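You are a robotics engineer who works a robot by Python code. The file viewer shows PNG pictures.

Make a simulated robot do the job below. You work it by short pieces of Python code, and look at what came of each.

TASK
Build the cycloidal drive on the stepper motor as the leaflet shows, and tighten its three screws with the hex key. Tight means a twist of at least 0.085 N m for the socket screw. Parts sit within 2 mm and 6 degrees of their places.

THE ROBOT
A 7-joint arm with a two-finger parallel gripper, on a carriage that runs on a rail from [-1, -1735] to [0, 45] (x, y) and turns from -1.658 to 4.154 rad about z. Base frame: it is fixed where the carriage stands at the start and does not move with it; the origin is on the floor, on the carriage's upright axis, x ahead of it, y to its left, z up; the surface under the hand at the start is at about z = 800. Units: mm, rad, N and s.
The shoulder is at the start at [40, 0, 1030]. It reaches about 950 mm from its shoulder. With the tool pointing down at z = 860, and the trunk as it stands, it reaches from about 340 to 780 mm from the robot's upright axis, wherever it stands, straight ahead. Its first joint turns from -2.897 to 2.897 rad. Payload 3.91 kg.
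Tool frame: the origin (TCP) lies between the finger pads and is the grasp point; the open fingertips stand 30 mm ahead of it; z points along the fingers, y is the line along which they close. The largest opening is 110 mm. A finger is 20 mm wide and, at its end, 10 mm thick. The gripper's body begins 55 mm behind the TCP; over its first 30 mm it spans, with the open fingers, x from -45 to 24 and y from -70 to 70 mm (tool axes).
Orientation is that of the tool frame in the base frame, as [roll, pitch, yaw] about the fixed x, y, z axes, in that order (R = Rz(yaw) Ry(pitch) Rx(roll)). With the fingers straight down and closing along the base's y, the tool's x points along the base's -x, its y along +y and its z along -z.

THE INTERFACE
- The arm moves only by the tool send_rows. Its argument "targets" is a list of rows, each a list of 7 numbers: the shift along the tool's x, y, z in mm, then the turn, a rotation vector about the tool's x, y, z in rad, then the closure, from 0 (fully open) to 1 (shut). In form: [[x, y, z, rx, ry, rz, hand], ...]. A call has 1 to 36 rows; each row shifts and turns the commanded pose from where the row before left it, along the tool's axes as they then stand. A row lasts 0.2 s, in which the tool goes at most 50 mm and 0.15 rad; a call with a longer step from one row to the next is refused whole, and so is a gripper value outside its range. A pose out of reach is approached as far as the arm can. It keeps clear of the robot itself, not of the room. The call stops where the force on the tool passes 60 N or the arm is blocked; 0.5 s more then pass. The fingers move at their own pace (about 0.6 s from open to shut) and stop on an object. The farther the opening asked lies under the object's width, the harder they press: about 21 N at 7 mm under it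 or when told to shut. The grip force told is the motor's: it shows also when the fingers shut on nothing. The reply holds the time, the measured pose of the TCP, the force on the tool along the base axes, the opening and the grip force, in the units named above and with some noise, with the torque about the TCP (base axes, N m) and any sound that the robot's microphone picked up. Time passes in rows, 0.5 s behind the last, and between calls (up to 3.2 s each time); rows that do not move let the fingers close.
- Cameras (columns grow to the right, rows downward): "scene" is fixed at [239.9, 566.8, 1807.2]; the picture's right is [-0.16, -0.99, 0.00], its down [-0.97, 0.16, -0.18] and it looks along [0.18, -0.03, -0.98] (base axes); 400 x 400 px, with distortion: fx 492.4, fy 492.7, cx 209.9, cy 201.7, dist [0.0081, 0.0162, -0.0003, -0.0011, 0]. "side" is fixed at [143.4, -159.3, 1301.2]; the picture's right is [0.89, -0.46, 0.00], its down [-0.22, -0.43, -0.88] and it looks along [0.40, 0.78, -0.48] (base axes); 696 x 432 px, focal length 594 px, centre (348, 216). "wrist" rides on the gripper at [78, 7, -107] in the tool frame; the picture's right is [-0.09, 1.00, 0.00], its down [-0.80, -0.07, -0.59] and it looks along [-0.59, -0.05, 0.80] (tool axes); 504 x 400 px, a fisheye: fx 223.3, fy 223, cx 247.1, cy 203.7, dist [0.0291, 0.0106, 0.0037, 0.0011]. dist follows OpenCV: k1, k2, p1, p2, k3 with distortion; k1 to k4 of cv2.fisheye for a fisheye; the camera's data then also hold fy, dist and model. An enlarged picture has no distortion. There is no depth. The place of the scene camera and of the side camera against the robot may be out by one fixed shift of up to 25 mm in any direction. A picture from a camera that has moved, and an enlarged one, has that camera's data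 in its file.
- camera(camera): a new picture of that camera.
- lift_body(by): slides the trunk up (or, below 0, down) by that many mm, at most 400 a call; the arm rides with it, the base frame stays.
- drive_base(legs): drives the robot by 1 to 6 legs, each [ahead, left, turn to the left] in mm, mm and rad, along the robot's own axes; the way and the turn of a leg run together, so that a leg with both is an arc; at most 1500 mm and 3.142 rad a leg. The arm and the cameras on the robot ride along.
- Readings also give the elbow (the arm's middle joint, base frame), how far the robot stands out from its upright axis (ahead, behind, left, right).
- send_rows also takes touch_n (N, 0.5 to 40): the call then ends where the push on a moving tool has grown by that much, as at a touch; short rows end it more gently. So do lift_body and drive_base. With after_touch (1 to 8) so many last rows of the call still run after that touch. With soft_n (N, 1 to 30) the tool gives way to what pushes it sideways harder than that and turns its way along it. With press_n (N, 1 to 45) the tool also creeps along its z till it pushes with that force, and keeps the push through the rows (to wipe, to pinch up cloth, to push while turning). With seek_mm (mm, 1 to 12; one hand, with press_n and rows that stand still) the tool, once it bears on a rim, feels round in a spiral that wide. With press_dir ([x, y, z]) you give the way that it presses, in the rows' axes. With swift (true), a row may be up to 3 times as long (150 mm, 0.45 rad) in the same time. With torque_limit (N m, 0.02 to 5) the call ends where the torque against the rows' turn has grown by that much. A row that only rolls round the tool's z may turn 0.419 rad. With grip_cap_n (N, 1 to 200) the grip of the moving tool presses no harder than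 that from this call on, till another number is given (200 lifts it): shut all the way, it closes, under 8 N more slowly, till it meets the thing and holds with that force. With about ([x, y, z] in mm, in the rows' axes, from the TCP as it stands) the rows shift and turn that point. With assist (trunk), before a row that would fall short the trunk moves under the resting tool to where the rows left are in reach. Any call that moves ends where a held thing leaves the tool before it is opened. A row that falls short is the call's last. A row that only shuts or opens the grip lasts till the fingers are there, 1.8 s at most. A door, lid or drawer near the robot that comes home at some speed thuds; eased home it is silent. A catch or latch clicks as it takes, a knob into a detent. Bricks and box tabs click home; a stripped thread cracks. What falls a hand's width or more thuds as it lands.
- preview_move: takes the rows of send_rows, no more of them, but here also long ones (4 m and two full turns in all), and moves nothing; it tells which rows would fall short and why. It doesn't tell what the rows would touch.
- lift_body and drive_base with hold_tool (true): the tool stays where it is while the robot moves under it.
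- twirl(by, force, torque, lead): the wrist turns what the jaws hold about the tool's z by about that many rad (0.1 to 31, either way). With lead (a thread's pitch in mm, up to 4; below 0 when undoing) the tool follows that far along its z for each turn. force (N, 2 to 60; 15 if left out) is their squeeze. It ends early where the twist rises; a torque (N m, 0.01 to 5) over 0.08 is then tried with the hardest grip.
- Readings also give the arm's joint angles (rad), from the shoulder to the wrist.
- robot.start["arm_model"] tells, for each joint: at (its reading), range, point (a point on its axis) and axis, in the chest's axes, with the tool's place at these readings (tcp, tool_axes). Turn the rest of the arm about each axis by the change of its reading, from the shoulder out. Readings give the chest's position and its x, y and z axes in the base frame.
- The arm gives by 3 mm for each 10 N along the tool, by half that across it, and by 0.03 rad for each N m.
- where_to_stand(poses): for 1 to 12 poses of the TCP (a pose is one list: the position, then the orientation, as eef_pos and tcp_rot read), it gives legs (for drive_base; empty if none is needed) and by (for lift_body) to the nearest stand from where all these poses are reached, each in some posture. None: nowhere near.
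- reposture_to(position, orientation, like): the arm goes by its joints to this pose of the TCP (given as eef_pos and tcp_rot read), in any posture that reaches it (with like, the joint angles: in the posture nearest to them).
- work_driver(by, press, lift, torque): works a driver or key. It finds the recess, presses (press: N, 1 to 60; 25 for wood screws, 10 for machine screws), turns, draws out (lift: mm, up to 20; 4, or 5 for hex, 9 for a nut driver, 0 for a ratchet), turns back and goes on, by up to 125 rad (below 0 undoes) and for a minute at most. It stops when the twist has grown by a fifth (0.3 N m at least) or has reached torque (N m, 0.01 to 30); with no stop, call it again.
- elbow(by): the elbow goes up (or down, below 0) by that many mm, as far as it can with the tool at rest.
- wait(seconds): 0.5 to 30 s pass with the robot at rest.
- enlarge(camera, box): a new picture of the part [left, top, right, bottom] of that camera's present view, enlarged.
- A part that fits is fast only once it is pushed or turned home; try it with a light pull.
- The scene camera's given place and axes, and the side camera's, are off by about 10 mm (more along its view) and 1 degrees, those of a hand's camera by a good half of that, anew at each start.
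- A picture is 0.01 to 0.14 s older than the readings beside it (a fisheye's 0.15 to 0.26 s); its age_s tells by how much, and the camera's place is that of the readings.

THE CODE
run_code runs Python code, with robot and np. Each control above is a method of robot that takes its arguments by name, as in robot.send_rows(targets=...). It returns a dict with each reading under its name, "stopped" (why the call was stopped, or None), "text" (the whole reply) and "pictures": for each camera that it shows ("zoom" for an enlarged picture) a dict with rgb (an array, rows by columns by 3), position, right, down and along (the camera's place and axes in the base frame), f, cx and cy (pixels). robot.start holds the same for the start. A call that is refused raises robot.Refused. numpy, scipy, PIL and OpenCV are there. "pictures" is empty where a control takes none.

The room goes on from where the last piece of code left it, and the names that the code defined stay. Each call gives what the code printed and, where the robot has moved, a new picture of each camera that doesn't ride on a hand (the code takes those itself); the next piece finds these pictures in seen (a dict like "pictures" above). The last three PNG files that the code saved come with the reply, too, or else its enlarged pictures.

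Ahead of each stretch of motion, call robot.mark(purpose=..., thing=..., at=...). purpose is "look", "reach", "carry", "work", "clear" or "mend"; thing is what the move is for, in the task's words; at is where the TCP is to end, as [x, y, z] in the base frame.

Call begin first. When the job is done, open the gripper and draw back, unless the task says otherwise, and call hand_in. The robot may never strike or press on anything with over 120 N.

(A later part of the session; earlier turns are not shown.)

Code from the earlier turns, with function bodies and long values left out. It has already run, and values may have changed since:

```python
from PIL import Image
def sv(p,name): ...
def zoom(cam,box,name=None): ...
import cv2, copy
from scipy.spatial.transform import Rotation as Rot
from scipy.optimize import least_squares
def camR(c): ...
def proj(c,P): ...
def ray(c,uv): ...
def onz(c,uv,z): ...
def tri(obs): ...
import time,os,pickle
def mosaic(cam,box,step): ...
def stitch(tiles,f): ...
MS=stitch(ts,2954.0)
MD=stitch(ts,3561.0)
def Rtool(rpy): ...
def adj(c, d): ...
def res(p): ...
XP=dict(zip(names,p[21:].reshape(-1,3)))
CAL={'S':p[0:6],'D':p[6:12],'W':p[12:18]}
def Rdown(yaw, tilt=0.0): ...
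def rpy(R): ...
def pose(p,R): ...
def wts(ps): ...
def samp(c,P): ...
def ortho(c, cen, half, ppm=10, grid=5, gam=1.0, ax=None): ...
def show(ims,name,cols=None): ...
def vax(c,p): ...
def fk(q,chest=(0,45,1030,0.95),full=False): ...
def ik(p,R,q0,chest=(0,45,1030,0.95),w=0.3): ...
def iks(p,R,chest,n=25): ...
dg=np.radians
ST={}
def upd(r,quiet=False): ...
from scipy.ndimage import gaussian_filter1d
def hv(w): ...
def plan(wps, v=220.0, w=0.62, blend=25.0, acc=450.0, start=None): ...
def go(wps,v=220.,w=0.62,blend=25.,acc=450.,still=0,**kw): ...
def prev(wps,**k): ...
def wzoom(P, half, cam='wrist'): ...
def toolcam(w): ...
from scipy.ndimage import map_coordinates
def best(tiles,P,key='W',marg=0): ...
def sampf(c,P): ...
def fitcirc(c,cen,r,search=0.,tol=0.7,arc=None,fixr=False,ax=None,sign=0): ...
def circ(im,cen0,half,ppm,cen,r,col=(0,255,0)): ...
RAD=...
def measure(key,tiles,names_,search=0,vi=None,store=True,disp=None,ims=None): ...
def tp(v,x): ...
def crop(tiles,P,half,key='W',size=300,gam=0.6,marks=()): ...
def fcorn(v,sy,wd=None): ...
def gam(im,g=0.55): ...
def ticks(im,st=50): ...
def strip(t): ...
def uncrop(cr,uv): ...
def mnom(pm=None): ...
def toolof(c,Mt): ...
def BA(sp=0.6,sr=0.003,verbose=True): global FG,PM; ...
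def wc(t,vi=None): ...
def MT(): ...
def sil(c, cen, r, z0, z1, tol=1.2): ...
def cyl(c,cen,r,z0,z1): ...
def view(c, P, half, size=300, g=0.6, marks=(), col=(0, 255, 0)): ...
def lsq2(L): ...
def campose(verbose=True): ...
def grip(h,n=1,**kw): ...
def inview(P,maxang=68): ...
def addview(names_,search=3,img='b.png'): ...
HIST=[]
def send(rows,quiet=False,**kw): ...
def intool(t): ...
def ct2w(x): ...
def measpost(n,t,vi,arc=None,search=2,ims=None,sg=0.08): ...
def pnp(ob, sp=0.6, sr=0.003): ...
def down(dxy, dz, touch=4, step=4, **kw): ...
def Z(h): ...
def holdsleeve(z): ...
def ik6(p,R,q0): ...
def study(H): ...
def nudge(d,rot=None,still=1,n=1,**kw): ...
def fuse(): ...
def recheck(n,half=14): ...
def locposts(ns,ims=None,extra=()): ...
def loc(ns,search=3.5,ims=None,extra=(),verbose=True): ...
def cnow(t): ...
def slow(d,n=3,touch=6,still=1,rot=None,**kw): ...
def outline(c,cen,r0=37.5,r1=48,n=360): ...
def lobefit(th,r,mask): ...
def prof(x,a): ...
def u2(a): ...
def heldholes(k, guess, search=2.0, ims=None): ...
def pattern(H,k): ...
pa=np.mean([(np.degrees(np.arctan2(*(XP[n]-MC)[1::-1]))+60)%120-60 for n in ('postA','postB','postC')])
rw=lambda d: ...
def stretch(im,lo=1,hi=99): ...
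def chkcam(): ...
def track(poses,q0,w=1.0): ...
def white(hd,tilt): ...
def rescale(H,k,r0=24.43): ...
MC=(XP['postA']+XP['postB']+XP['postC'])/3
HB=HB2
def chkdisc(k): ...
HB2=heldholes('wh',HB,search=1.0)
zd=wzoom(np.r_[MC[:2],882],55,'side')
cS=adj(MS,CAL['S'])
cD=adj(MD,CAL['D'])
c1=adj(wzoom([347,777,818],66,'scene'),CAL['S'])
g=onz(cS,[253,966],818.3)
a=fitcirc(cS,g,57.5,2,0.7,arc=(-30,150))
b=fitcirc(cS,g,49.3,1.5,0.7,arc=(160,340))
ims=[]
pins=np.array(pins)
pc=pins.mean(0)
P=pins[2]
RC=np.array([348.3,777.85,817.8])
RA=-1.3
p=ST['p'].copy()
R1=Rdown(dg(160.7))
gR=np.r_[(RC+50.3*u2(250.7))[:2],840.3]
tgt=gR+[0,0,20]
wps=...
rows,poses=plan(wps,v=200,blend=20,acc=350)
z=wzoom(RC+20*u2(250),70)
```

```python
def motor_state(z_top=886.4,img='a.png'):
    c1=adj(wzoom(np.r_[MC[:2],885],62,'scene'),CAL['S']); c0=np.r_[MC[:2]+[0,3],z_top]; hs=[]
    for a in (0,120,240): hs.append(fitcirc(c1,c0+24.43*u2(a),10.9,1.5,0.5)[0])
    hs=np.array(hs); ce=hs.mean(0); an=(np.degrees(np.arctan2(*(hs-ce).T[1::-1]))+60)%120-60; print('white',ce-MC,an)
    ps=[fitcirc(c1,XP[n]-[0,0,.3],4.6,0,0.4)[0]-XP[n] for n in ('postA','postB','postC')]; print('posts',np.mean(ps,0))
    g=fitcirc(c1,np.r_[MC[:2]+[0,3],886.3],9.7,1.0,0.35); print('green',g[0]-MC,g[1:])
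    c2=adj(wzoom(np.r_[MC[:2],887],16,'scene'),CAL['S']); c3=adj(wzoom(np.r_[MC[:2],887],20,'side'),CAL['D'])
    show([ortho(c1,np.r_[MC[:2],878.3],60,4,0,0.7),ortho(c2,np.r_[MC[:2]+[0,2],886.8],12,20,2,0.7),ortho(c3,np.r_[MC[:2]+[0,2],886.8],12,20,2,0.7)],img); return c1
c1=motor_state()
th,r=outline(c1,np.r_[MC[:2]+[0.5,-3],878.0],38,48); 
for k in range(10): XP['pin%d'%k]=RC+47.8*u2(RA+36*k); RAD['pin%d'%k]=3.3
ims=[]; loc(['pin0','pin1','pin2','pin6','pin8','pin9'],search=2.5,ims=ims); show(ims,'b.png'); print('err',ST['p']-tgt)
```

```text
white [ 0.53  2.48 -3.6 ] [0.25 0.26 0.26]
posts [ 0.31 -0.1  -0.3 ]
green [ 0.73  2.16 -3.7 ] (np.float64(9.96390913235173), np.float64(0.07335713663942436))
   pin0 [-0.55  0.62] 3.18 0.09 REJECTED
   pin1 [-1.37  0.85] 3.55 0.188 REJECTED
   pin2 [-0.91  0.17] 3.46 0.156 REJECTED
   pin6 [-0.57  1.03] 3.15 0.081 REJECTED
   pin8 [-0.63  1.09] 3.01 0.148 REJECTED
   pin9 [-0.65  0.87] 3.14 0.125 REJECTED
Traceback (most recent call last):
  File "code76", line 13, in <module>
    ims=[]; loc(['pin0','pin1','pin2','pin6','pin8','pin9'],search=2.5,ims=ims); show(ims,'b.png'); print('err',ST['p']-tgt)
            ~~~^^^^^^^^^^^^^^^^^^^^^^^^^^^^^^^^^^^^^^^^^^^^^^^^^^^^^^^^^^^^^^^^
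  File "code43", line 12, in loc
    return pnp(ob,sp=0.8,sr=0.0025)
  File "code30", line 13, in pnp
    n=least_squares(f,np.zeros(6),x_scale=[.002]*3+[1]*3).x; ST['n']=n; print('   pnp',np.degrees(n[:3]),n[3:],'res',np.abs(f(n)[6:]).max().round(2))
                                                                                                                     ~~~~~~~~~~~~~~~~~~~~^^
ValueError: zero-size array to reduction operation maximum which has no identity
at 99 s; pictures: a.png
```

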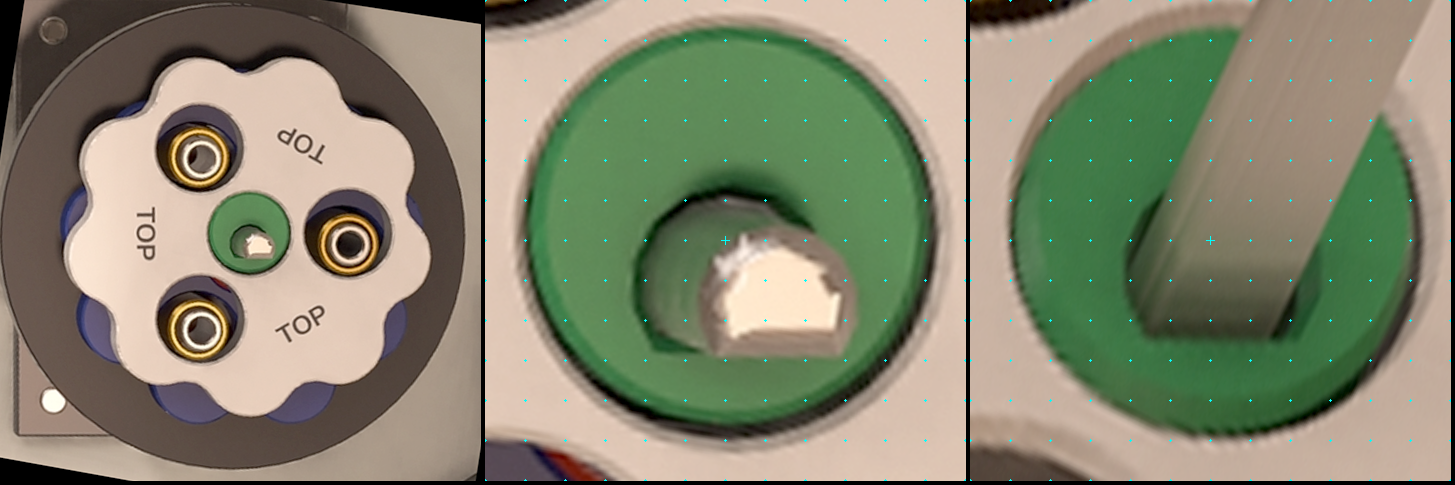

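```python
def pnp(ob,sp=0.8,sr=0.0025):
    def f(n):
        r=[n[:3]/sr,n[3:]/sp]
        for t,P,uv,sg in ob:
            c=adj(wc(t),n); d=ray(c,uv)[0]; Y=P-c['position']; r.append((Y-d*(Y@d))/sg)
        return np.concatenate(r)
    n=least_squares(f,np.zeros(6),x_scale=[.002]*3+[1]*3,loss='soft_l1',f_scale=2).x; ST['n']=n; print('   pnp',np.degrees(n[:3]),n[3:],'res',np.abs(np.r_[0,f(n)[6:]]).max().round(2))
    ST['p'],ST['R']=toolof(adj(wc(ST['w']),n),MT()); HIST[-1]['true']=(ST['p'].copy(),ST['R'].copy()); return ST['p'],ST['R']
def locpins(ks):
    ob=[]
    for k in ks:
        P=XP['pin%d'%k]; t=wzoom(P,12); c=wc(t); cen,r,rms=fitcirc(c,P,3.15,2.5,0.3,fixr=True); ob.append((t,P,proj(c,cen)[0],0.2))
    return pnp(ob)
locpins([0,1,2,6,8,9]); print('err',ST['p']-tgt)
slow(gR-ST['p'],n=4)
locpins([0,1,2,6,8,9]); print('err',ST['p']-gR); pR,RR=ST['p'].copy(),ST['R'].copy()
if abs(ST['p'][2]-gR[2])<1.3:
    send([Z(hv(26)),Z(hv(20)),Z(1.0),Z(1.0)])
z=wzoom(RC+20*u2(250),70); sv(z,'a.png')
```

```text
pnp [ 0.1  -0.04 -0.07] [ 0.78 -0.2  -1.12] res 6.11
err [ 0.38 -2.21  2.08]
t 100.8 p [332.  733.3 838.2] rpy [3.142, 0.003, -0.337] F [0.4, 0.2, -0.6] M [0.02, -0.01, -0.01] w 32.2 g 0.1 q [-0.08  1.27  0.48  0.65 -0.48  1.29 -1.52] stop None
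    ["joints allow a turn about the tool's z of: [4.712, -1.571]"]
   pose [331.67 731.52 838.22] act-cmd [-0.43 -1.3   1.39] [-0.01  0.31  0.22]
   pnp [-0.02 -0.12  0.06] [-0.02  1.27 -1.02] res 4.52
err [-0.3   1.59 -0.48]
t 102.2 p [331.9 733.3 838.2] rpy [3.14, 0.003, -0.337] F [0.1, 0.2, -0.1] M [-0.03, 0.03, -0.02] w 14.3 g 21.5 q [-0.08  1.27  0.48  0.65 -0.48  1.29 -1.52] stop None
    ['mean force: [-0.07, 0.05, 0.13]', "joints allow a turn about the tool's z of: [4.712, -1.571]"]
   pose [331.56 731.45 838.21] act-cmd [-0.55 -1.37  1.37] [-0.05  0.31  0.23]
at 102 s; pictures: scene, side, a.png
```

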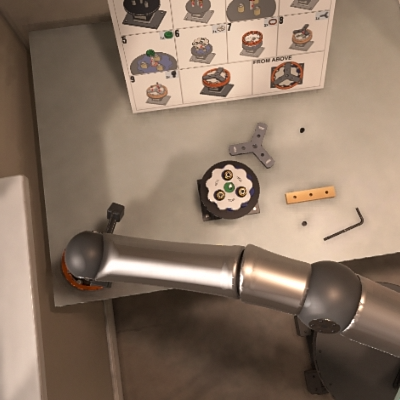

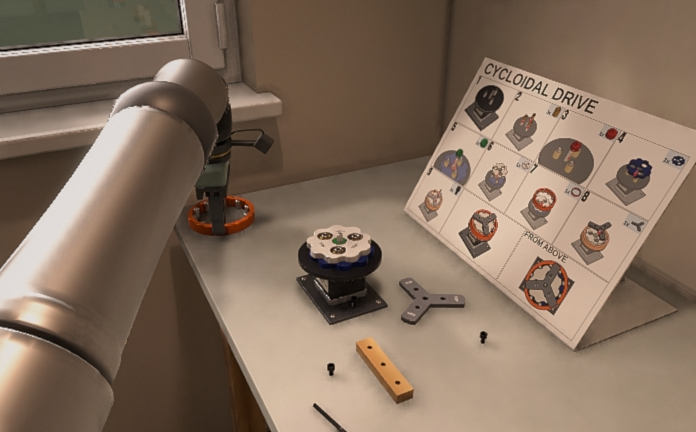

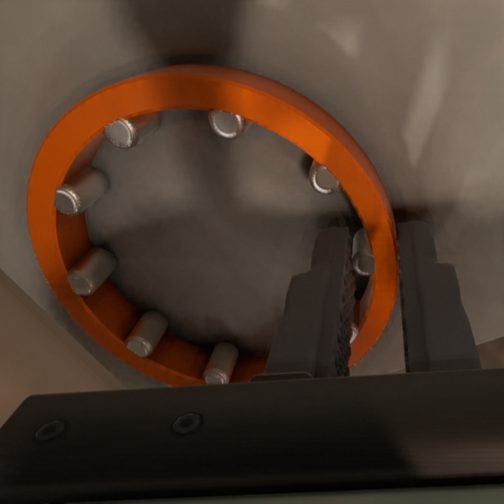

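```python
def orange(c):
    if '_o' not in c:
        I=c['rgb'].astype(np.float32); c['_o']=(I[...,0]-I[...,2])/(I.sum(2)+20)
    return c['_o']
def sampo(c,P):
    uv=proj(c,P.reshape(-1,3)); o=orange(c); return map_coordinates(o,[uv[:,1],uv[:,0]],order=1,cval=np.nan).reshape(P.shape[:-1])
def ringedges(cams,cen,Rr,geo,tol=1.5):
    # silhouette points of the ring: list of (camera place, ray, r index, z index)
    ro,ri,h=geo; out=[]; d=np.arange(-tol,tol+.01,.05)
    for c in cams:
        for a in np.linspace(0,2*np.pi,120,endpoint=False):
            e=Rr@[np.cos(a),np.sin(a),0]
            for r_,outer in ((ro,1),(ri,0)):
                facing=(c['position']-(cen+r_*e))@e*(1 if outer else -1)>0      # wall seen -> its bottom edge is the outline
                zz=0.4 if facing else h-0.4; P=cen+Rr[:,2]*zz+(r_+d)[:,None]*e; o=sampo(c,P)
                if np.isnan(o).any(): continue
                a_,b_=(o[:8].mean(),o[-8:].mean()) if outer else (o[-8:].mean(),o[:8].mean())
                if a_<0.42 or b_>0.25: continue
                g=np.abs(gaussian_filter1d(o,2,order=1)); k=g.argmax(); v=P[k]-c['position']; out.append((c['position'],v/np.linalg.norm(v),outer,not facing))
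    return out
def fitring(cams,cen,Rr,geo,free=False,tol=1.5,it=2):
    for _ in range(it):
        E=ringedges(cams,cen,Rr,geo,tol); O=np.array([e[0] for e in E]); D=np.array([e[1] for e in E]); ou=np.array([e[2] for e in E])>0; tp_=np.array([e[3] for e in E])
        def f(x):
            R2=Rot.from_rotvec(Rr@[x[3],x[4],0]).as_matrix()@Rr; c2=cen+x[:3]; g=np.array(geo)+(x[5:] if free else 0); n=R2[:,2]
            zz=np.where(tp_,g[2]-.4,.4); t=((c2-O)@n+zz)/(D@n); Q=O+D*t[:,None]-c2-zz[:,None]*n
            r=(np.linalg.norm(Q,axis=1)-np.where(ou,g[0],g[1]))*np.abs(D@n)**.5
            return np.r_[r,[100*x[5]] if free else []]
        s=least_squares(f,np.zeros(8 if free else 5),loss='cauchy',f_scale=.08,x_scale=([1,1,1,.02,.02]+[1]*3)[:8 if free else 5]); x=s.x
        cen=cen+x[:3]; Rr=Rot.from_rotvec(Rr@[x[3],x[4],0]).as_matrix()@Rr; geo=tuple(np.array(geo)+x[5:]) if free else geo; tol=min(tol,1.0)
    print('   ring fit n',len(E),'med',np.median(np.abs(s.fun)).round(3),'geo',np.array(geo)); return cen,Rr,geo
def ringtiles(cen_t,R_t):
    ts=[]
    for a in range(0,360,40):
        P=ct2w(cen_t+R_t@(53*u2(a))+R_t[:,2]*9); uv=proj(wc(ST['w']),P)[0]
        if uv[1]<222: ts.append(intool(wzoom(P,28)))
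    return ts
ST['p'],ST['R']=pR,RR
cen_t=RR.T@(np.r_[RC[:2],800.]-pR); R_t=RR.T@Rot.from_euler('z',dg(RA)).as_matrix(); ts=ringtiles(cen_t,R_t)
cen_t,R_t,GEO=fitring(ts,cen_t,R_t,(57.7,49.6,17.6),free=True,tol=2.5,it=3); print(cen_t,ct2w(cen_t),ST['R']@R_t[:,2])
def pinangles(ts,cen,Rr,ks=range(10),ims=None):
    an=[]
    for k in ks:
        P=cen+Rr@(47.8*u2(36*k))+Rr[:,2]*GEO[2]; bs=max(ts,key=lambda t:min(*proj(t,P)[0],*(np.array(t['rgb'].shape[1::-1])-proj(t,P)[0])))
        ce,r_,rms=fitcirc(bs,P,3.15,0.9,0.3,fixr=True,ax=(Rr[:,0],Rr[:,1])); v=Rr.T@(ce-cen); an.append((np.degrees(np.arctan2(v[1],v[0]))-36*k+180)%360-180)
        if ims is not None: ims.append(view(bs,P,7,120,0.7,[ce+3.15*(np.cos(a)*Rr[:,0]+np.sin(a)*Rr[:,1]) for a in np.linspace(0,6.28,24)]))
    return np.array(an)
ims=[]; an=pinangles(ts,cen_t,R_t,[0,1,2,3,8,9],ims); print(an); show(ims,'b.png')
```

```text
ring fit n 235 med 0.043 geo [57.7  49.49 17.95]
[  0.77 -50.19  38.93] [348.56 779.13 800.9 ] [0. 0. 1.]
[-0.08  1.12  1.16  0.97 -0.11  0.03]
at 102 s; pictures: b.png
```

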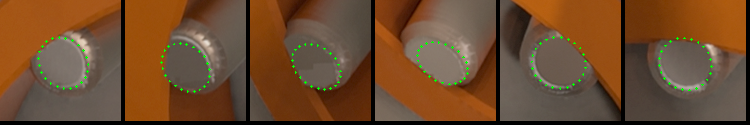

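```python
ST['p']=pR-[0,0,0.9]; p=ST['p'].copy()
R1=Rot.from_euler('z',dg(19.3+0.25)).as_matrix()@ST['R']; tgt=np.r_[MC[:2]+[0.2,-0.2],895.]-R1@cen_t
robot.mark(purpose='carry',thing='orange ring',at=[float(a) for a in tgt-[0,0,17]])
wps=[(p+[2,-8,50],None),(p+[35,-105,122],Rot.from_euler('z',dg(7)).as_matrix()@ST['R']),(tgt+[0,0,26],R1),(tgt,None)]
rows,poses=plan(wps,v=170,blend=22,acc=300); print(np.array([a[0]+a[1]@cen_t for a in poses])); print(robot.preview_move(targets=rows)['text'])
go(wps,v=170,blend=22,acc=300,still=2)
z=wzoom(np.r_[MC[:2],895],72); sv(z,'a.png'); zd=wzoom(np.r_[MC[:2],890],68,'side'); sv(zd,'b.png')
ts=ringtiles(cen_t,R_t); cen2,R2,_=fitring(ts,cen_t,R_t,GEO,tol=3,it=3); print(cen2,'normal',ST['R']@R2[:,2],np.degrees(Rot.from_matrix(R2@R_t.T).as_rotvec()))
```

```text
[[348.8  778.21 805.78]
 [349.49 775.43 823.14]
 [351.46 768.05 850.08]
 [358.3  744.11 870.48]
 [365.59 718.55 889.8 ]
 [372.86 692.94 909.12]
 [381.16 665.44 921.7 ]
 [391.36 634.46 921.78]
 [401.6  603.35 921.62]
 [411.82 572.17 921.45]
 [422.04 540.94 921.29]
 [432.25 509.64 921.13]
 [439.63 486.97 916.09]
 [440.35 484.77 900.83]
 [440.36 484.74 895.  ]]
every row is in reach
t 105.7 p [440.1 433.9 933. ] rpy [3.14, 0.003, 0.001] F [-0.1, 0.0, -1.2] M [-0.08, -0.01, -0.02] w 14.3 g 21.5 q [ 0.64  0.67  0.64  1.64 -0.46  0.99 -2.09] stop None
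    ['mean force: [0.14, -0.43, -1.88]', "joints allow a turn about the tool's z of: [6.109, -1.396]"]
   pose [438.61 433.65 933.6 ] act-cmd [-1.01 -1.64  0.9 ] [-0.06  0.2  -0.  ]
   err [-1.34 -0.9  -0.32] [-0.12 -0.1  -0.11]
   ring fit n 213 med 0.053 geo [57.7  49.49 17.95]
[  0.53 -50.38  39.05] normal [ 0. -0.  1.] [ 0.22 -0.07 -0.  ]
at 106 s; pictures: scene, side, a.png, b.png
```

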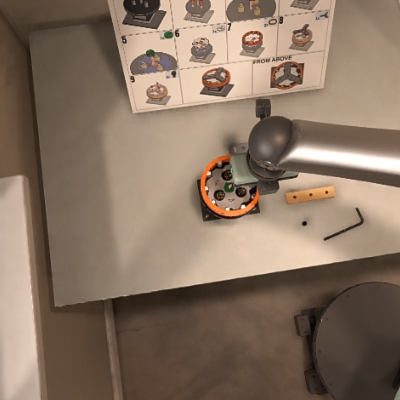

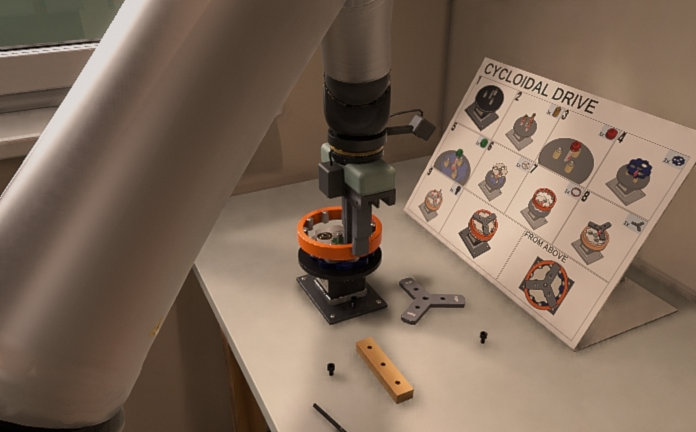

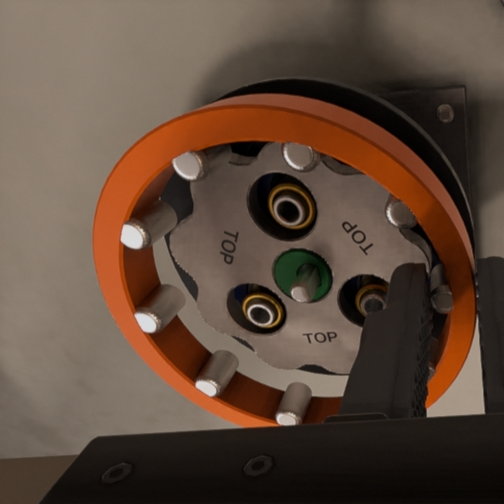

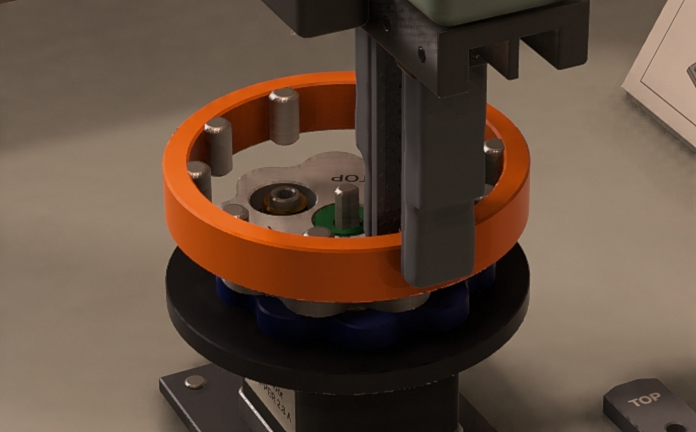

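```python
cen_t,R_t=cen2,R2
def chkring(img='a.png'):
    ims=[]; loc(['postB','postC','st1','st0'],ims=ims,verbose=False); ce=ct2w(cen_t); Rr=ST['R']@R_t; print('wrist: ring',ce-MC,'bottom',ce[2],'spin',(np.degrees(np.arctan2(Rr[1,0],Rr[0,0])))%36)
    c1=adj(wzoom(np.r_[MC[:2],900],64,'scene'),CAL['S']); c2=adj(wzoom(np.r_[MC[:2],890],66,'side'),CAL['D']); c3,R3,_=fitring([c1,c2],ce,Rr,GEO,tol=2.5,it=3)
    an=pinangles([c1],c3,R3,[0,1,2,3,4,5]); print('fixed cams: ring',c3-MC,'normal',np.degrees(R3[:2,2]),'pins',an+(np.degrees(np.arctan2(R3[1,0],R3[0,0])))%36)
    show([ortho(c1,np.r_[MC[:2],886],64,4.5,0,0.7)],img); return ce,c3
ce,c3=chkring()
```

```text
pnp [0. 0. 0.] [0. 0. 0.] res 0.0
wrist: ring [-1.21 -0.99  4.47] bottom 894.4645278564876 spin 18.137915810581443
   ring fit n 176 med 0.15 geo [57.7  49.49 17.95]
fixed cams: ring [-0.15  0.02  3.69] normal [-0.37 -0.44] pins [19.42 18.05 18.28 18.16 18.32 18.48]
at 106 s; pictures: a.png
```

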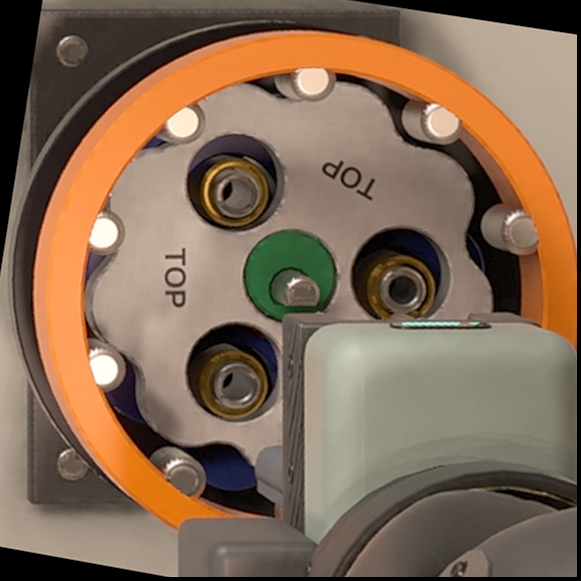

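```python
wc0=np.r_[MC[:2]+[0.35,2.55],886.3]
for i,a in enumerate((0,120,240)): XP['wm%d'%i]=wc0+24.43*u2(a+0.25); RAD['wm%d'%i]=10.85
XP['wmc']=wc0; RAD['wmc']=10.3
ims=[]; loc(['postB','postC','st1','st0','wm0','wm1'],ims=ims); show(ims,'b.png'); print(ct2w(cen_t)-MC)
```

```text
postB [-1.78  0.25] 4.95 0.103 REJECTED
   postC [-2.2  -0.43] 4.9 0.102 REJECTED
   st1 [-1.05 -0.82] 3.8 0.092 REJECTED
   st0 [-1.33 -0.77] 4.51 0.095 REJECTED
   wm0 [-1.3  -0.53] 10.97 0.002 
   wm1 [-1.49 -0.42] 10.95 0.003 
   pnp [ 0.1  -0.04  0.01] [-0.69 -0.91 -0.07] res 0.2
[-0.08 -0.26  3.88]
at 106 s; pictures: b.png
```

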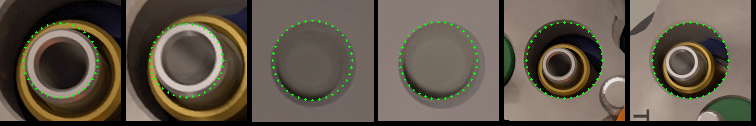

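```python
slow([0.2,0,-16.0],n=5,touch=5)
loc(['wm0','wm1'],verbose=False); ce=ct2w(cen_t); print('ring',ce-MC,'bottom',ce[2],'tips',ct2w([0,0,30])[2])
ts=ringtiles(cen_t,R_t); cen2,R2,_=fitring(ts,cen_t,R_t,GEO,tol=2,it=2); print(cen2,np.degrees(Rot.from_matrix(R2@R_t.T).as_rotvec()))
z=wzoom(np.r_[MC[:2],885],72); sv(z,'a.png'); zd=wzoom(np.r_[MC[:2],880],68,'side'); sv(zd,'b.png')
```

```text
t 107.1 p [440.5 435.1 918.7] rpy [3.14, 0.003, 0.001] F [0.8, -0.6, -1.5] M [-0.06, 0.01, 0.03] w 14.3 g 21.6 q [ 0.63  0.69  0.62  1.65 -0.47  0.96 -2.08] stop None
    ["joints allow a turn about the tool's z of: [6.109, -1.396]"]
   pose [440.67 434.76 919.  ] act-cmd [ 0.83 -0.54  2.29] [-0.06  0.27  0.06]
   pnp [-0.02  0.02 -0.01] [-0.03  0.37  0.46] res 0.19
ring [  0.11   0.16 -10.27] bottom 879.7312113708911 tips 888.876112348131
   ring fit n 196 med 0.043 geo [57.7  49.49 17.95]
[  0.64 -50.29  39.06] [-0.26  0.21  0.  ]
at 107 s; pictures: scene, side, a.png, b.png
```

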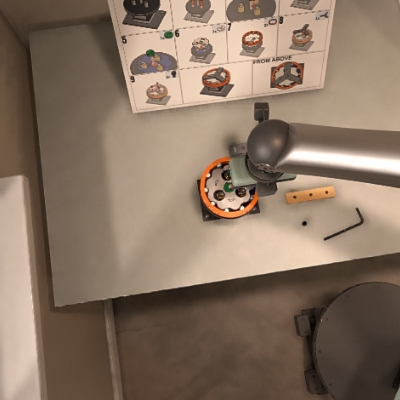

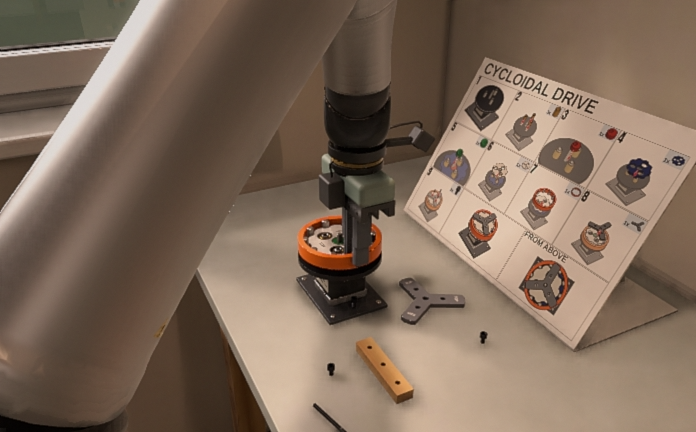

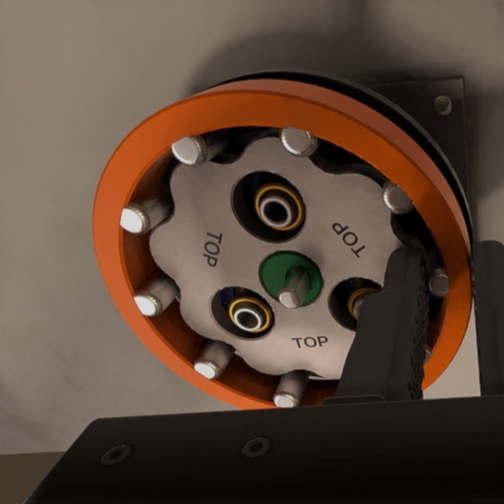

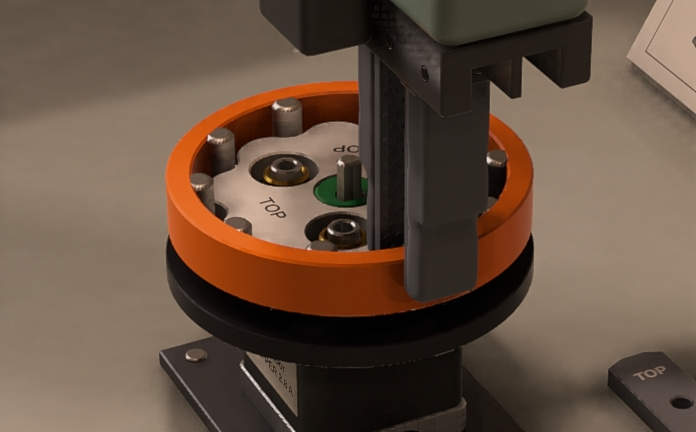

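```python
slow([0.2,-0.2,-2.0],n=1,touch=4,still=0)
send([Z(hv(23))]*3)
zd=wzoom(np.r_[MC[:2],880],68,'side'); sv(zd,'b.png'); z=wzoom(np.r_[MC[:2],885],72); sv(z,'a.png')
c1=adj(wzoom(np.r_[MC[:2],888],64,'scene'),CAL['S'])
loc(['wm0','wm1'],verbose=False); cw=ct2w(cen_t); cw[2]=870; Rw_=Rot.from_euler('z',dg(18.2)).as_matrix(); c_t=ST['R'].T@(cw-ST['p']); ts=ringtiles(c_t,ST['R'].T@Rw_); c3,R3,_=fitring(ts,c_t,ST['R'].T@Rw_,GEO,tol=3,it=3); print('ring',ct2w(c3)-MC,'bottom',ct2w(c3)[2],np.degrees((ST['R']@R3)[:2,2]))
```

```text
t 107.7 p [439.4 434.9 918.4] rpy [-3.14, 0.0, -0.001] F [1.2, -0.7, 3.4] M [-0.04, -0.04, 0.0] w 14.3 g 21.0 q [ 0.63  0.69  0.62  1.66 -0.47  0.95 -2.07] stop None
    ["joints allow a turn about the tool's z of: [6.109, -1.396]"]
   pose [437.51 434.11 916.8 ] act-cmd [-2.54 -0.99  2.09] [ 0.05  0.04 -0.05]
t 108.7 p [439.  434.9 918.4] rpy [-3.139, 0.0, -0.001] F [-0.7, -0.8, 3.0] M [0.0, 0.03, 0.0] w 23.1 g 0.0 q [ 0.63  0.69  0.62  1.66 -0.47  0.95 -2.07] stop None
    ['mean force: [-0.37, -0.54, 2.96]', "joints allow a turn about the tool's z of: [6.109, -1.396]"]
   pose [437.11 434.11 916.81] act-cmd [-2.95 -0.99  2.1 ] [ 0.11  0.05 -0.04]
   pnp [ 0.08  0.01 -0.15] [-0.78 -0.79 -1.36] res 0.89
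   ring fit n 222 med 0.044 geo [57.7  49.49 17.95]
ring [  0.45  -0.11 -20.61] bottom 869.3884216463404 [-0.2   0.13]
at 109 s; pictures: scene, side, b.png, a.png
```

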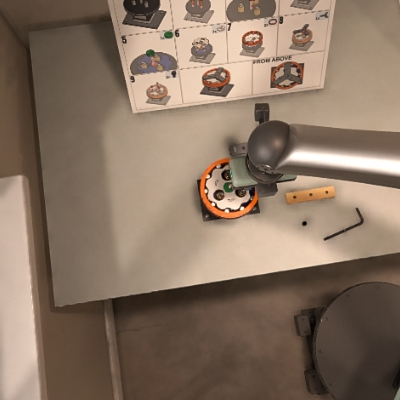

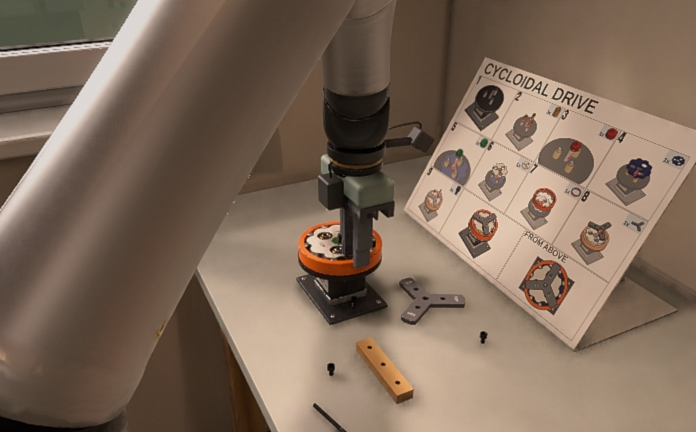

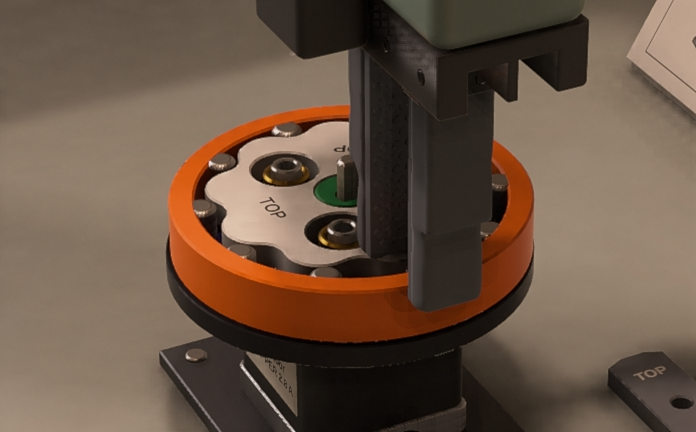

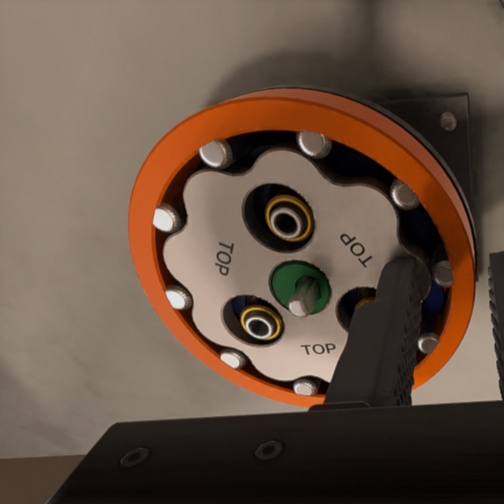

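```python
fs=sorted(f for f in os.listdir('.') if f[0].isdigit()); print(len(fs),fs[-5:])
import glob
cand=[f for f in fs if f.endswith('zoom.png') and 486<=int(f.split('_')[0])<=530]
ims=[]
for f in cand:
    im=np.array(Image.open(f).convert('RGB').resize((100,100))); cv2.putText(im,f[:3],(2,12),0,0.45,(0,255,255),1); ims.append(im)
show(ims,'a.png',12)
```

```text
0 []
Traceback (most recent call last):
  File "code84", line 8, in <module>
    show(ims,'a.png',12)
    ~~~~^^^^^^^^^^^^^^^^
  File "code12", line 22, in show
    cols=cols or len(ims); h=max(i.shape[0] for i in ims); w=max(i.shape[1] for i in ims); rows=-(-len(ims)//cols)
                             ~~~^^^^^^^^^^^^^^^^^^^^^^^^^
ValueError: max() iterable argument is empty
at 109 s; pictures: none, as the robot has not moved
```

```python
im=np.array(Image.open('c.png').convert('RGB')); print(im.shape)
cr=im[225:300,150:360]; big=cv2.resize(cr,None,fx=5,fy=5,interpolation=cv2.INTER_CUBIC); g=big[...,0].astype(float); g=np.clip((g-150)/(225-150),0,1)*255
show([ticks(big),ticks(np.repeat(g[...,None],3,2).astype(np.uint8))],'a.png',1)
```

```text
(485, 485, 3)
at 109 s; pictures: a.png
```

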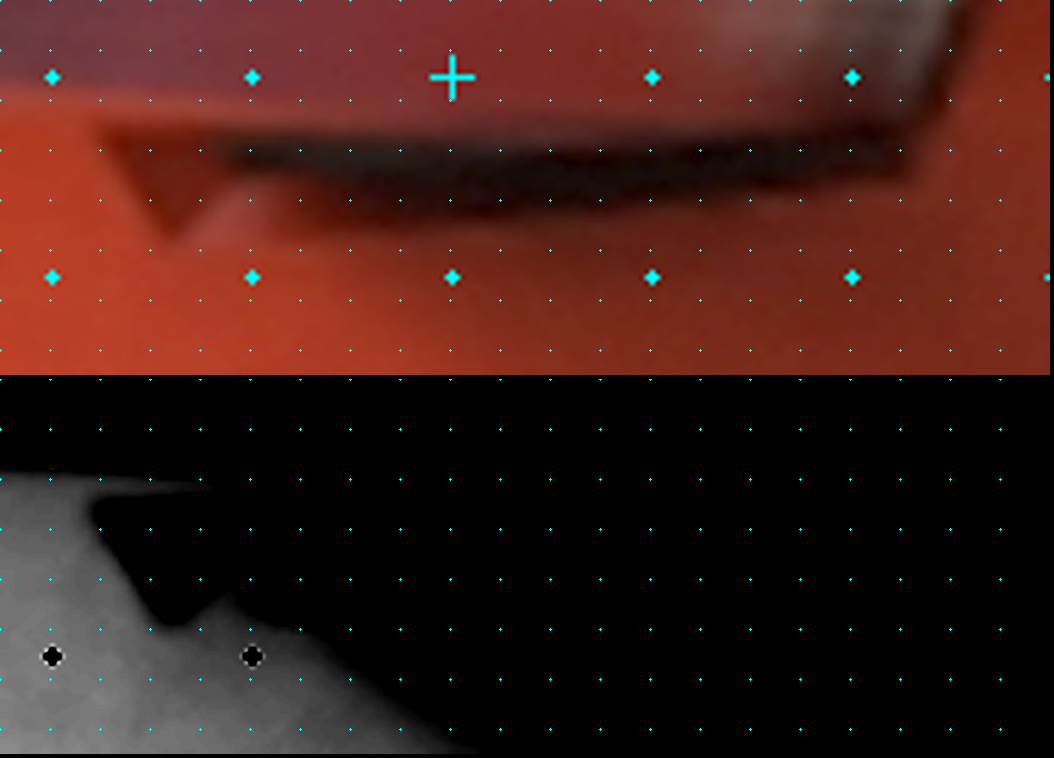

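```python
H=np.array([XP['st%d'%i] for i in range(4)]); SCN=H.mean(0); SA=np.degrees(np.arctan2(*(H[1:]-SCN).T[1::-1])); print(SCN,SA,np.linalg.norm(H[1:]-SCN,axis=1)); sa=np.mean((SA+60)%120-60); print(sa)
p=ST['p'].copy()
robot.mark(purpose='clear',thing='orange ring',at=[float(a) for a in p+[0,0,30]])
R1=Rdown(dg(180+sa)); gS=np.r_[(SCN+29*u2(sa))[:2],831.8]; tgt=gS+[0,0,20]
wps=[(p+[0,0,30],None,hv(23)),(np.r_[gS[:2]+[-20,6],p[2]+16],R1,hv(36)),(tgt+[0,0,40],None),(tgt,None)]
rows,poses=plan(wps,v=190,blend=20,acc=350); print(np.array([np.r_[a[0]+30*a[1][:,2],110*(1-r_[6])] for a,r_ in zip(poses,rows)]))
robot.mark(purpose='reach',thing='top star',at=[float(a) for a in gS])
send(rows+[Z(hv(36))]*2); sv(ST['w'],'w.png')
ims=[]; loc(['st0','st2','st1','st3'],ims=ims); show(ims,'b.png'); print('err',ST['p']-tgt)
c1=motor_state()
```

```text
[537.95 411.44 806.82] [  90.95  -28.99 -149.03] [24.45 24.47 24.47]
-29.02230776145379
[[438.79 434.81 894.18  23.  ]
 [440.16 434.4  912.48  23.  ]
 [459.65 428.53 914.55  36.  ]
 [484.81 420.97 911.18  36.  ]
 [509.97 413.4  907.81  36.  ]
 [535.07 405.85 904.26  36.  ]
 [554.21 400.1  880.69  36.  ]
 [563.23 397.39 849.15  36.  ]
 [563.31 397.37 828.64  36.  ]
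 [563.31 397.37 821.8   36.  ]]
t 111.2 p [564.8 398.4 852. ] rpy [3.139, 0.001, -0.506] F [0.0, 0.1, 0.6] M [0.03, 0.0, 0.01] w 36.4 g 0.1 q [ 0.63  0.93  0.44  1.32 -0.43  0.99 -1.83] stop None
    ['mean force: [0.04, 0.08, -0.58]', "joints allow a turn about the tool's z of: [5.585, -1.396]"]
   pose [562.94 398.47 851.37] act-cmd [-1.55  1.13  2.17] [0.02 0.08 0.1 ]
   st0 [-2.    0.36] 4.44 0.014 
   st2 [-2.07  0.43] 3.44 0.006 
   st1 [-2.03  0.33] 3.44 0.003 
   st3 [-1.94  0.29] 3.49 0.063 
   pnp [ 0.08 -0.06  0.01] [-0.61 -1.24 -0.65] res 0.62
err [ 1.33  0.86 -0.75]
white [ 0.72  2.98 -3.6 ] [-0.2  -0.17 -0.17]
posts [ 0.27 -0.03 -0.3 ]
green [-0.02  2.87 -3.7 ] (np.float64(10.004732685815574), np.float64(0.1202928399808148))
at 111 s; pictures: scene, side, w.png, b.png, a.png
```

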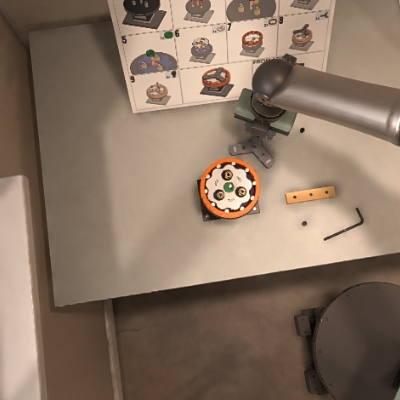

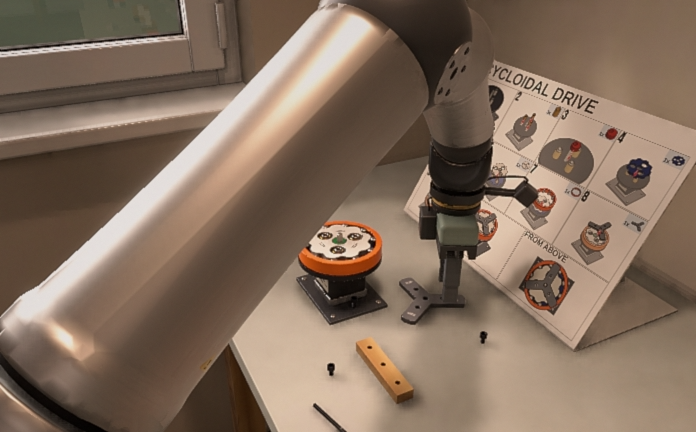

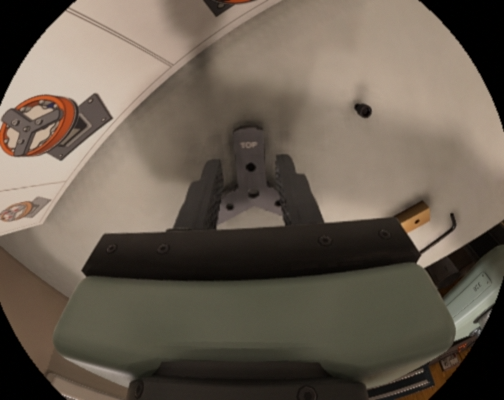

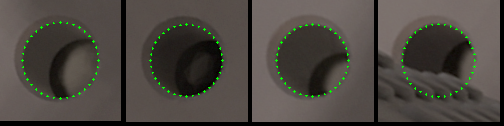

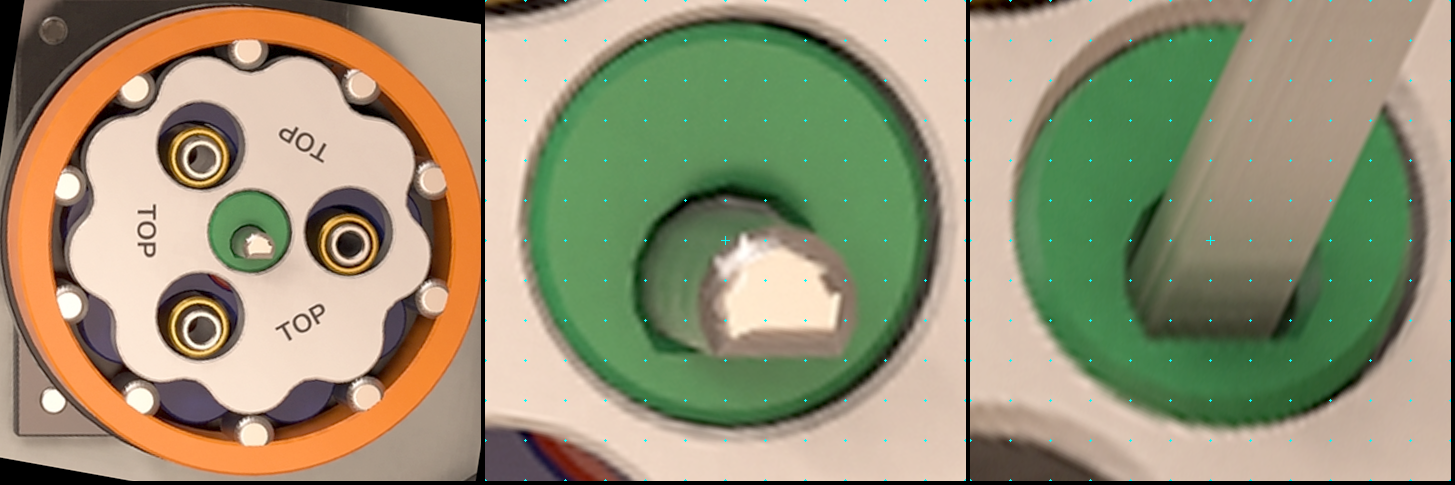

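```python
ST['h']=hv(32); slow(gS-ST['p']+[0,0,0.3],n=4)
RAD.update(st0=4.45,st1=3.45,st2=3.45,st3=3.45)
loc(['st0','st2','st1']); print('err',ST['p']-gS); pS,RS=ST['p'].copy(),ST['R'].copy()
if -1.3<ST['p'][2]-gS[2]<1.3:
    send([Z(hv(27)),Z(1.0),Z(1.0),Z(1.0)])
z=wzoom(ct2w([-10,0,25]),36); sv(z,'a.png')
```

```text
t 112.7 p [563.5 396.2 832.5] rpy [3.139, 0.001, -0.508] F [-0.2, -0.5, 0.9] M [-0.03, 0.0, 0.03] w 32.3 g 0.1 q [ 0.62  0.96  0.43  1.34 -0.44  0.95 -1.83] stop None
    ["joints allow a turn about the tool's z of: [5.585, -1.396]"]
   pose [562.88 395.47 833.04] act-cmd [-0.28 -1.    2.8 ] [-0.19  0.2   0.02]
   st0 [ 0.09 -0.78] 4.46 0.017 
   st2 [ 0.11 -0.82] 3.46 0.002 
   st1 [ 0.18 -0.75] 3.45 0.046 
   pnp [-0.03 -0.03 -0.02] [-0.48  0.35  0.17] res 0.33
err [-0.49 -1.2   1.35]
at 113 s; pictures: scene, side, a.png
```

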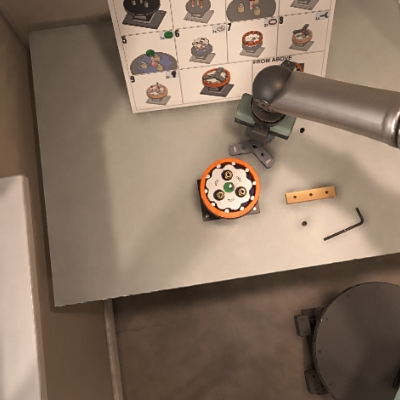

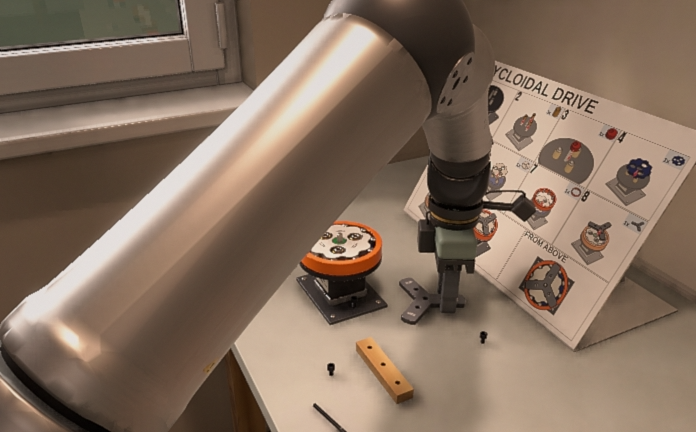

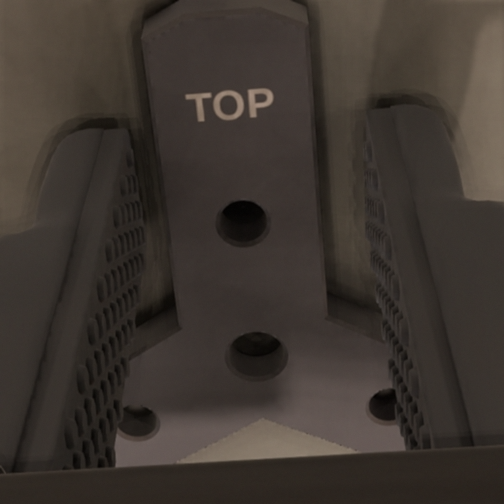

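```python
d=ST['R'].T@[0.3,0.7,-1.2]
send([[float(d[0]),float(d[1]),float(d[2]),0,0,0,hv(27)],Z(hv(27)),Z(1.0),Z(1.0)]); fuse()
NRM=ST['R'].T@[0,0,1.]; RAD.update(st0=4.65,st2=3.65); ims=[]
g={n:ST['R'].T@(XP[n]-ST['p']) for n in ('st0','st2')}; HS=heldholes('st',g,ims=ims); show(ims,'b.png')
r_=np.linalg.norm(HS['st0']-HS['st2']); cp=MT()['position']; print(r_); HS={n:cp+(x-cp)*24.46/r_ for n,x in HS.items()}; print(HS,ct2w(HS['st0']),ct2w(HS['st2']))
```

```text
t 113.7 p [562.4 398.1 830.1] rpy [3.139, 0.001, -0.506] F [-0.2, 0.7, 1.0] M [0.05, 0.02, 0.0] w 22.1 g 21.0 q [ 0.62  0.96  0.43  1.33 -0.44  0.95 -1.82] stop None
    ['mean force: [-0.14, 0.21, 1.39]', "joints allow a turn about the tool's z of: [5.585, -1.396]"]
   pose [562.76 397.27 830.84] act-cmd [-0.7   0.1   1.79] [-0.05  0.19  0.06]
   st0 [-28.16   0.34  23.69] [0.03 0.51 0.  ] 4.43 0.028
   st2 [-3.83  0.23 23.66] [-0.12  0.42  0.  ] 3.42 0.003
24.33038025072514
{'st0': array([-28.7 ,   0.31,  24.4 ]), 'st2': array([-4.24,  0.2 , 24.36])} [537.26 411.26 806.11] [558.7  399.5  806.11]
at 114 s; pictures: scene, side, b.png
```

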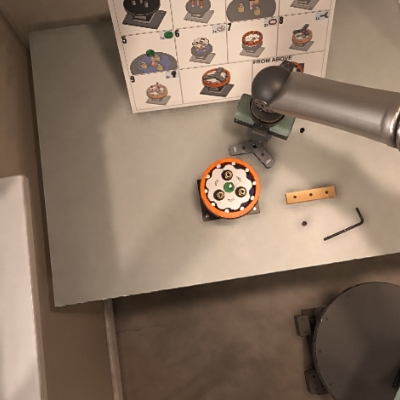

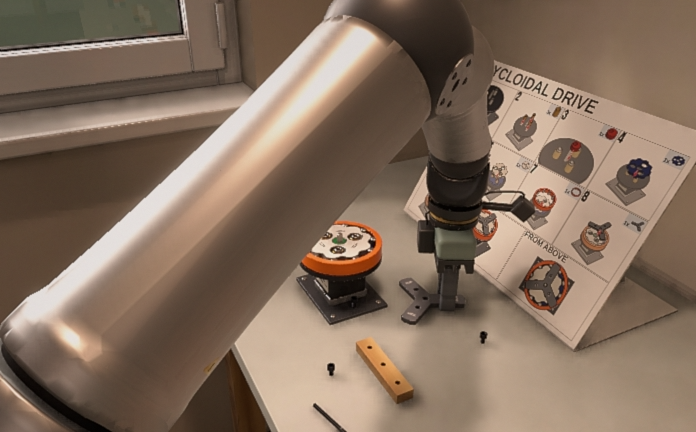

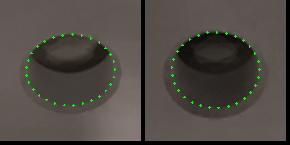

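```python
HS={n:x-np.array([-.15,0,.25]) for n,x in HS.items()}; HOLD=HS['st0']+[0,0,6.7]; p=ST['p'].copy()
v=ST['R']@(HS['st2']-HS['st0']); a=np.degrees(np.arctan2(v[1],v[0])); print(a)
R1=Rot.from_euler('z',dg(pa-(a+sa)/2)).as_matrix()@ST['R']; tgt=np.r_[MC[:2],908.]-R1@HOLD
robot.mark(purpose='carry',thing='top star',at=[float(a) for a in tgt-[0,0,18]])
wps=[(p+[0,0,50],None),(p+[-12,8,122],Rot.from_euler('z',dg(6)).as_matrix()@ST['R']),(tgt+[0,0,16],R1),(tgt,None)]
rows,poses=plan(wps,v=170,blend=22,acc=300); print(np.array([a[0]+a[1]@HOLD for a in poses]))
go(wps,v=170,blend=22,acc=300,still=2)
z=wzoom(np.r_[MC[:2]+[15,0],900],50); sv(z,'a.png'); zd=wzoom(np.r_[MC[:2],900],62,'side'); sv(zd,'b.png'); zs_=wzoom(np.r_[MC[:2],905],50,'scene'); sv(zs_,'c.png')
```

```text
-28.755512638402756
[[537.37 411.17 804.91]
 [537.37 411.17 820.68]
 [536.95 411.34 846.9 ]
 [532.08 413.29 878.2 ]
 [526.16 415.74 909.1 ]
 [509.57 428.13 922.01]
 [485.98 447.22 922.71]
 [462.7  466.26 923.36]
 [444.87 481.02 922.31]
 [440.48 484.67 912.8 ]
 [440.16 484.94 908.  ]]
t 116.4 p [468.5 485.8 940.6] rpy [3.135, 0.004, -0.003] F [0.8, 0.1, 0.1] M [0.0, 0.0, 0.0] w 22.1 g 21.5 q [ 0.54  0.79  0.61  1.4  -0.47  1.11 -2.08] stop None
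    ['mean force: [-0.02, 0.62, -0.44]', "joints allow a turn about the tool's z of: [5.934, -1.222]"]
   pose [467.22 485.76 939.53] act-cmd [-2.29  0.76  2.39] [-0.17  0.37 -0.07]
   err [-1.53  0.41  0.72] [-0.18  0.24 -0.16]
at 116 s; pictures: scene, side, a.png, b.png, c.png
```

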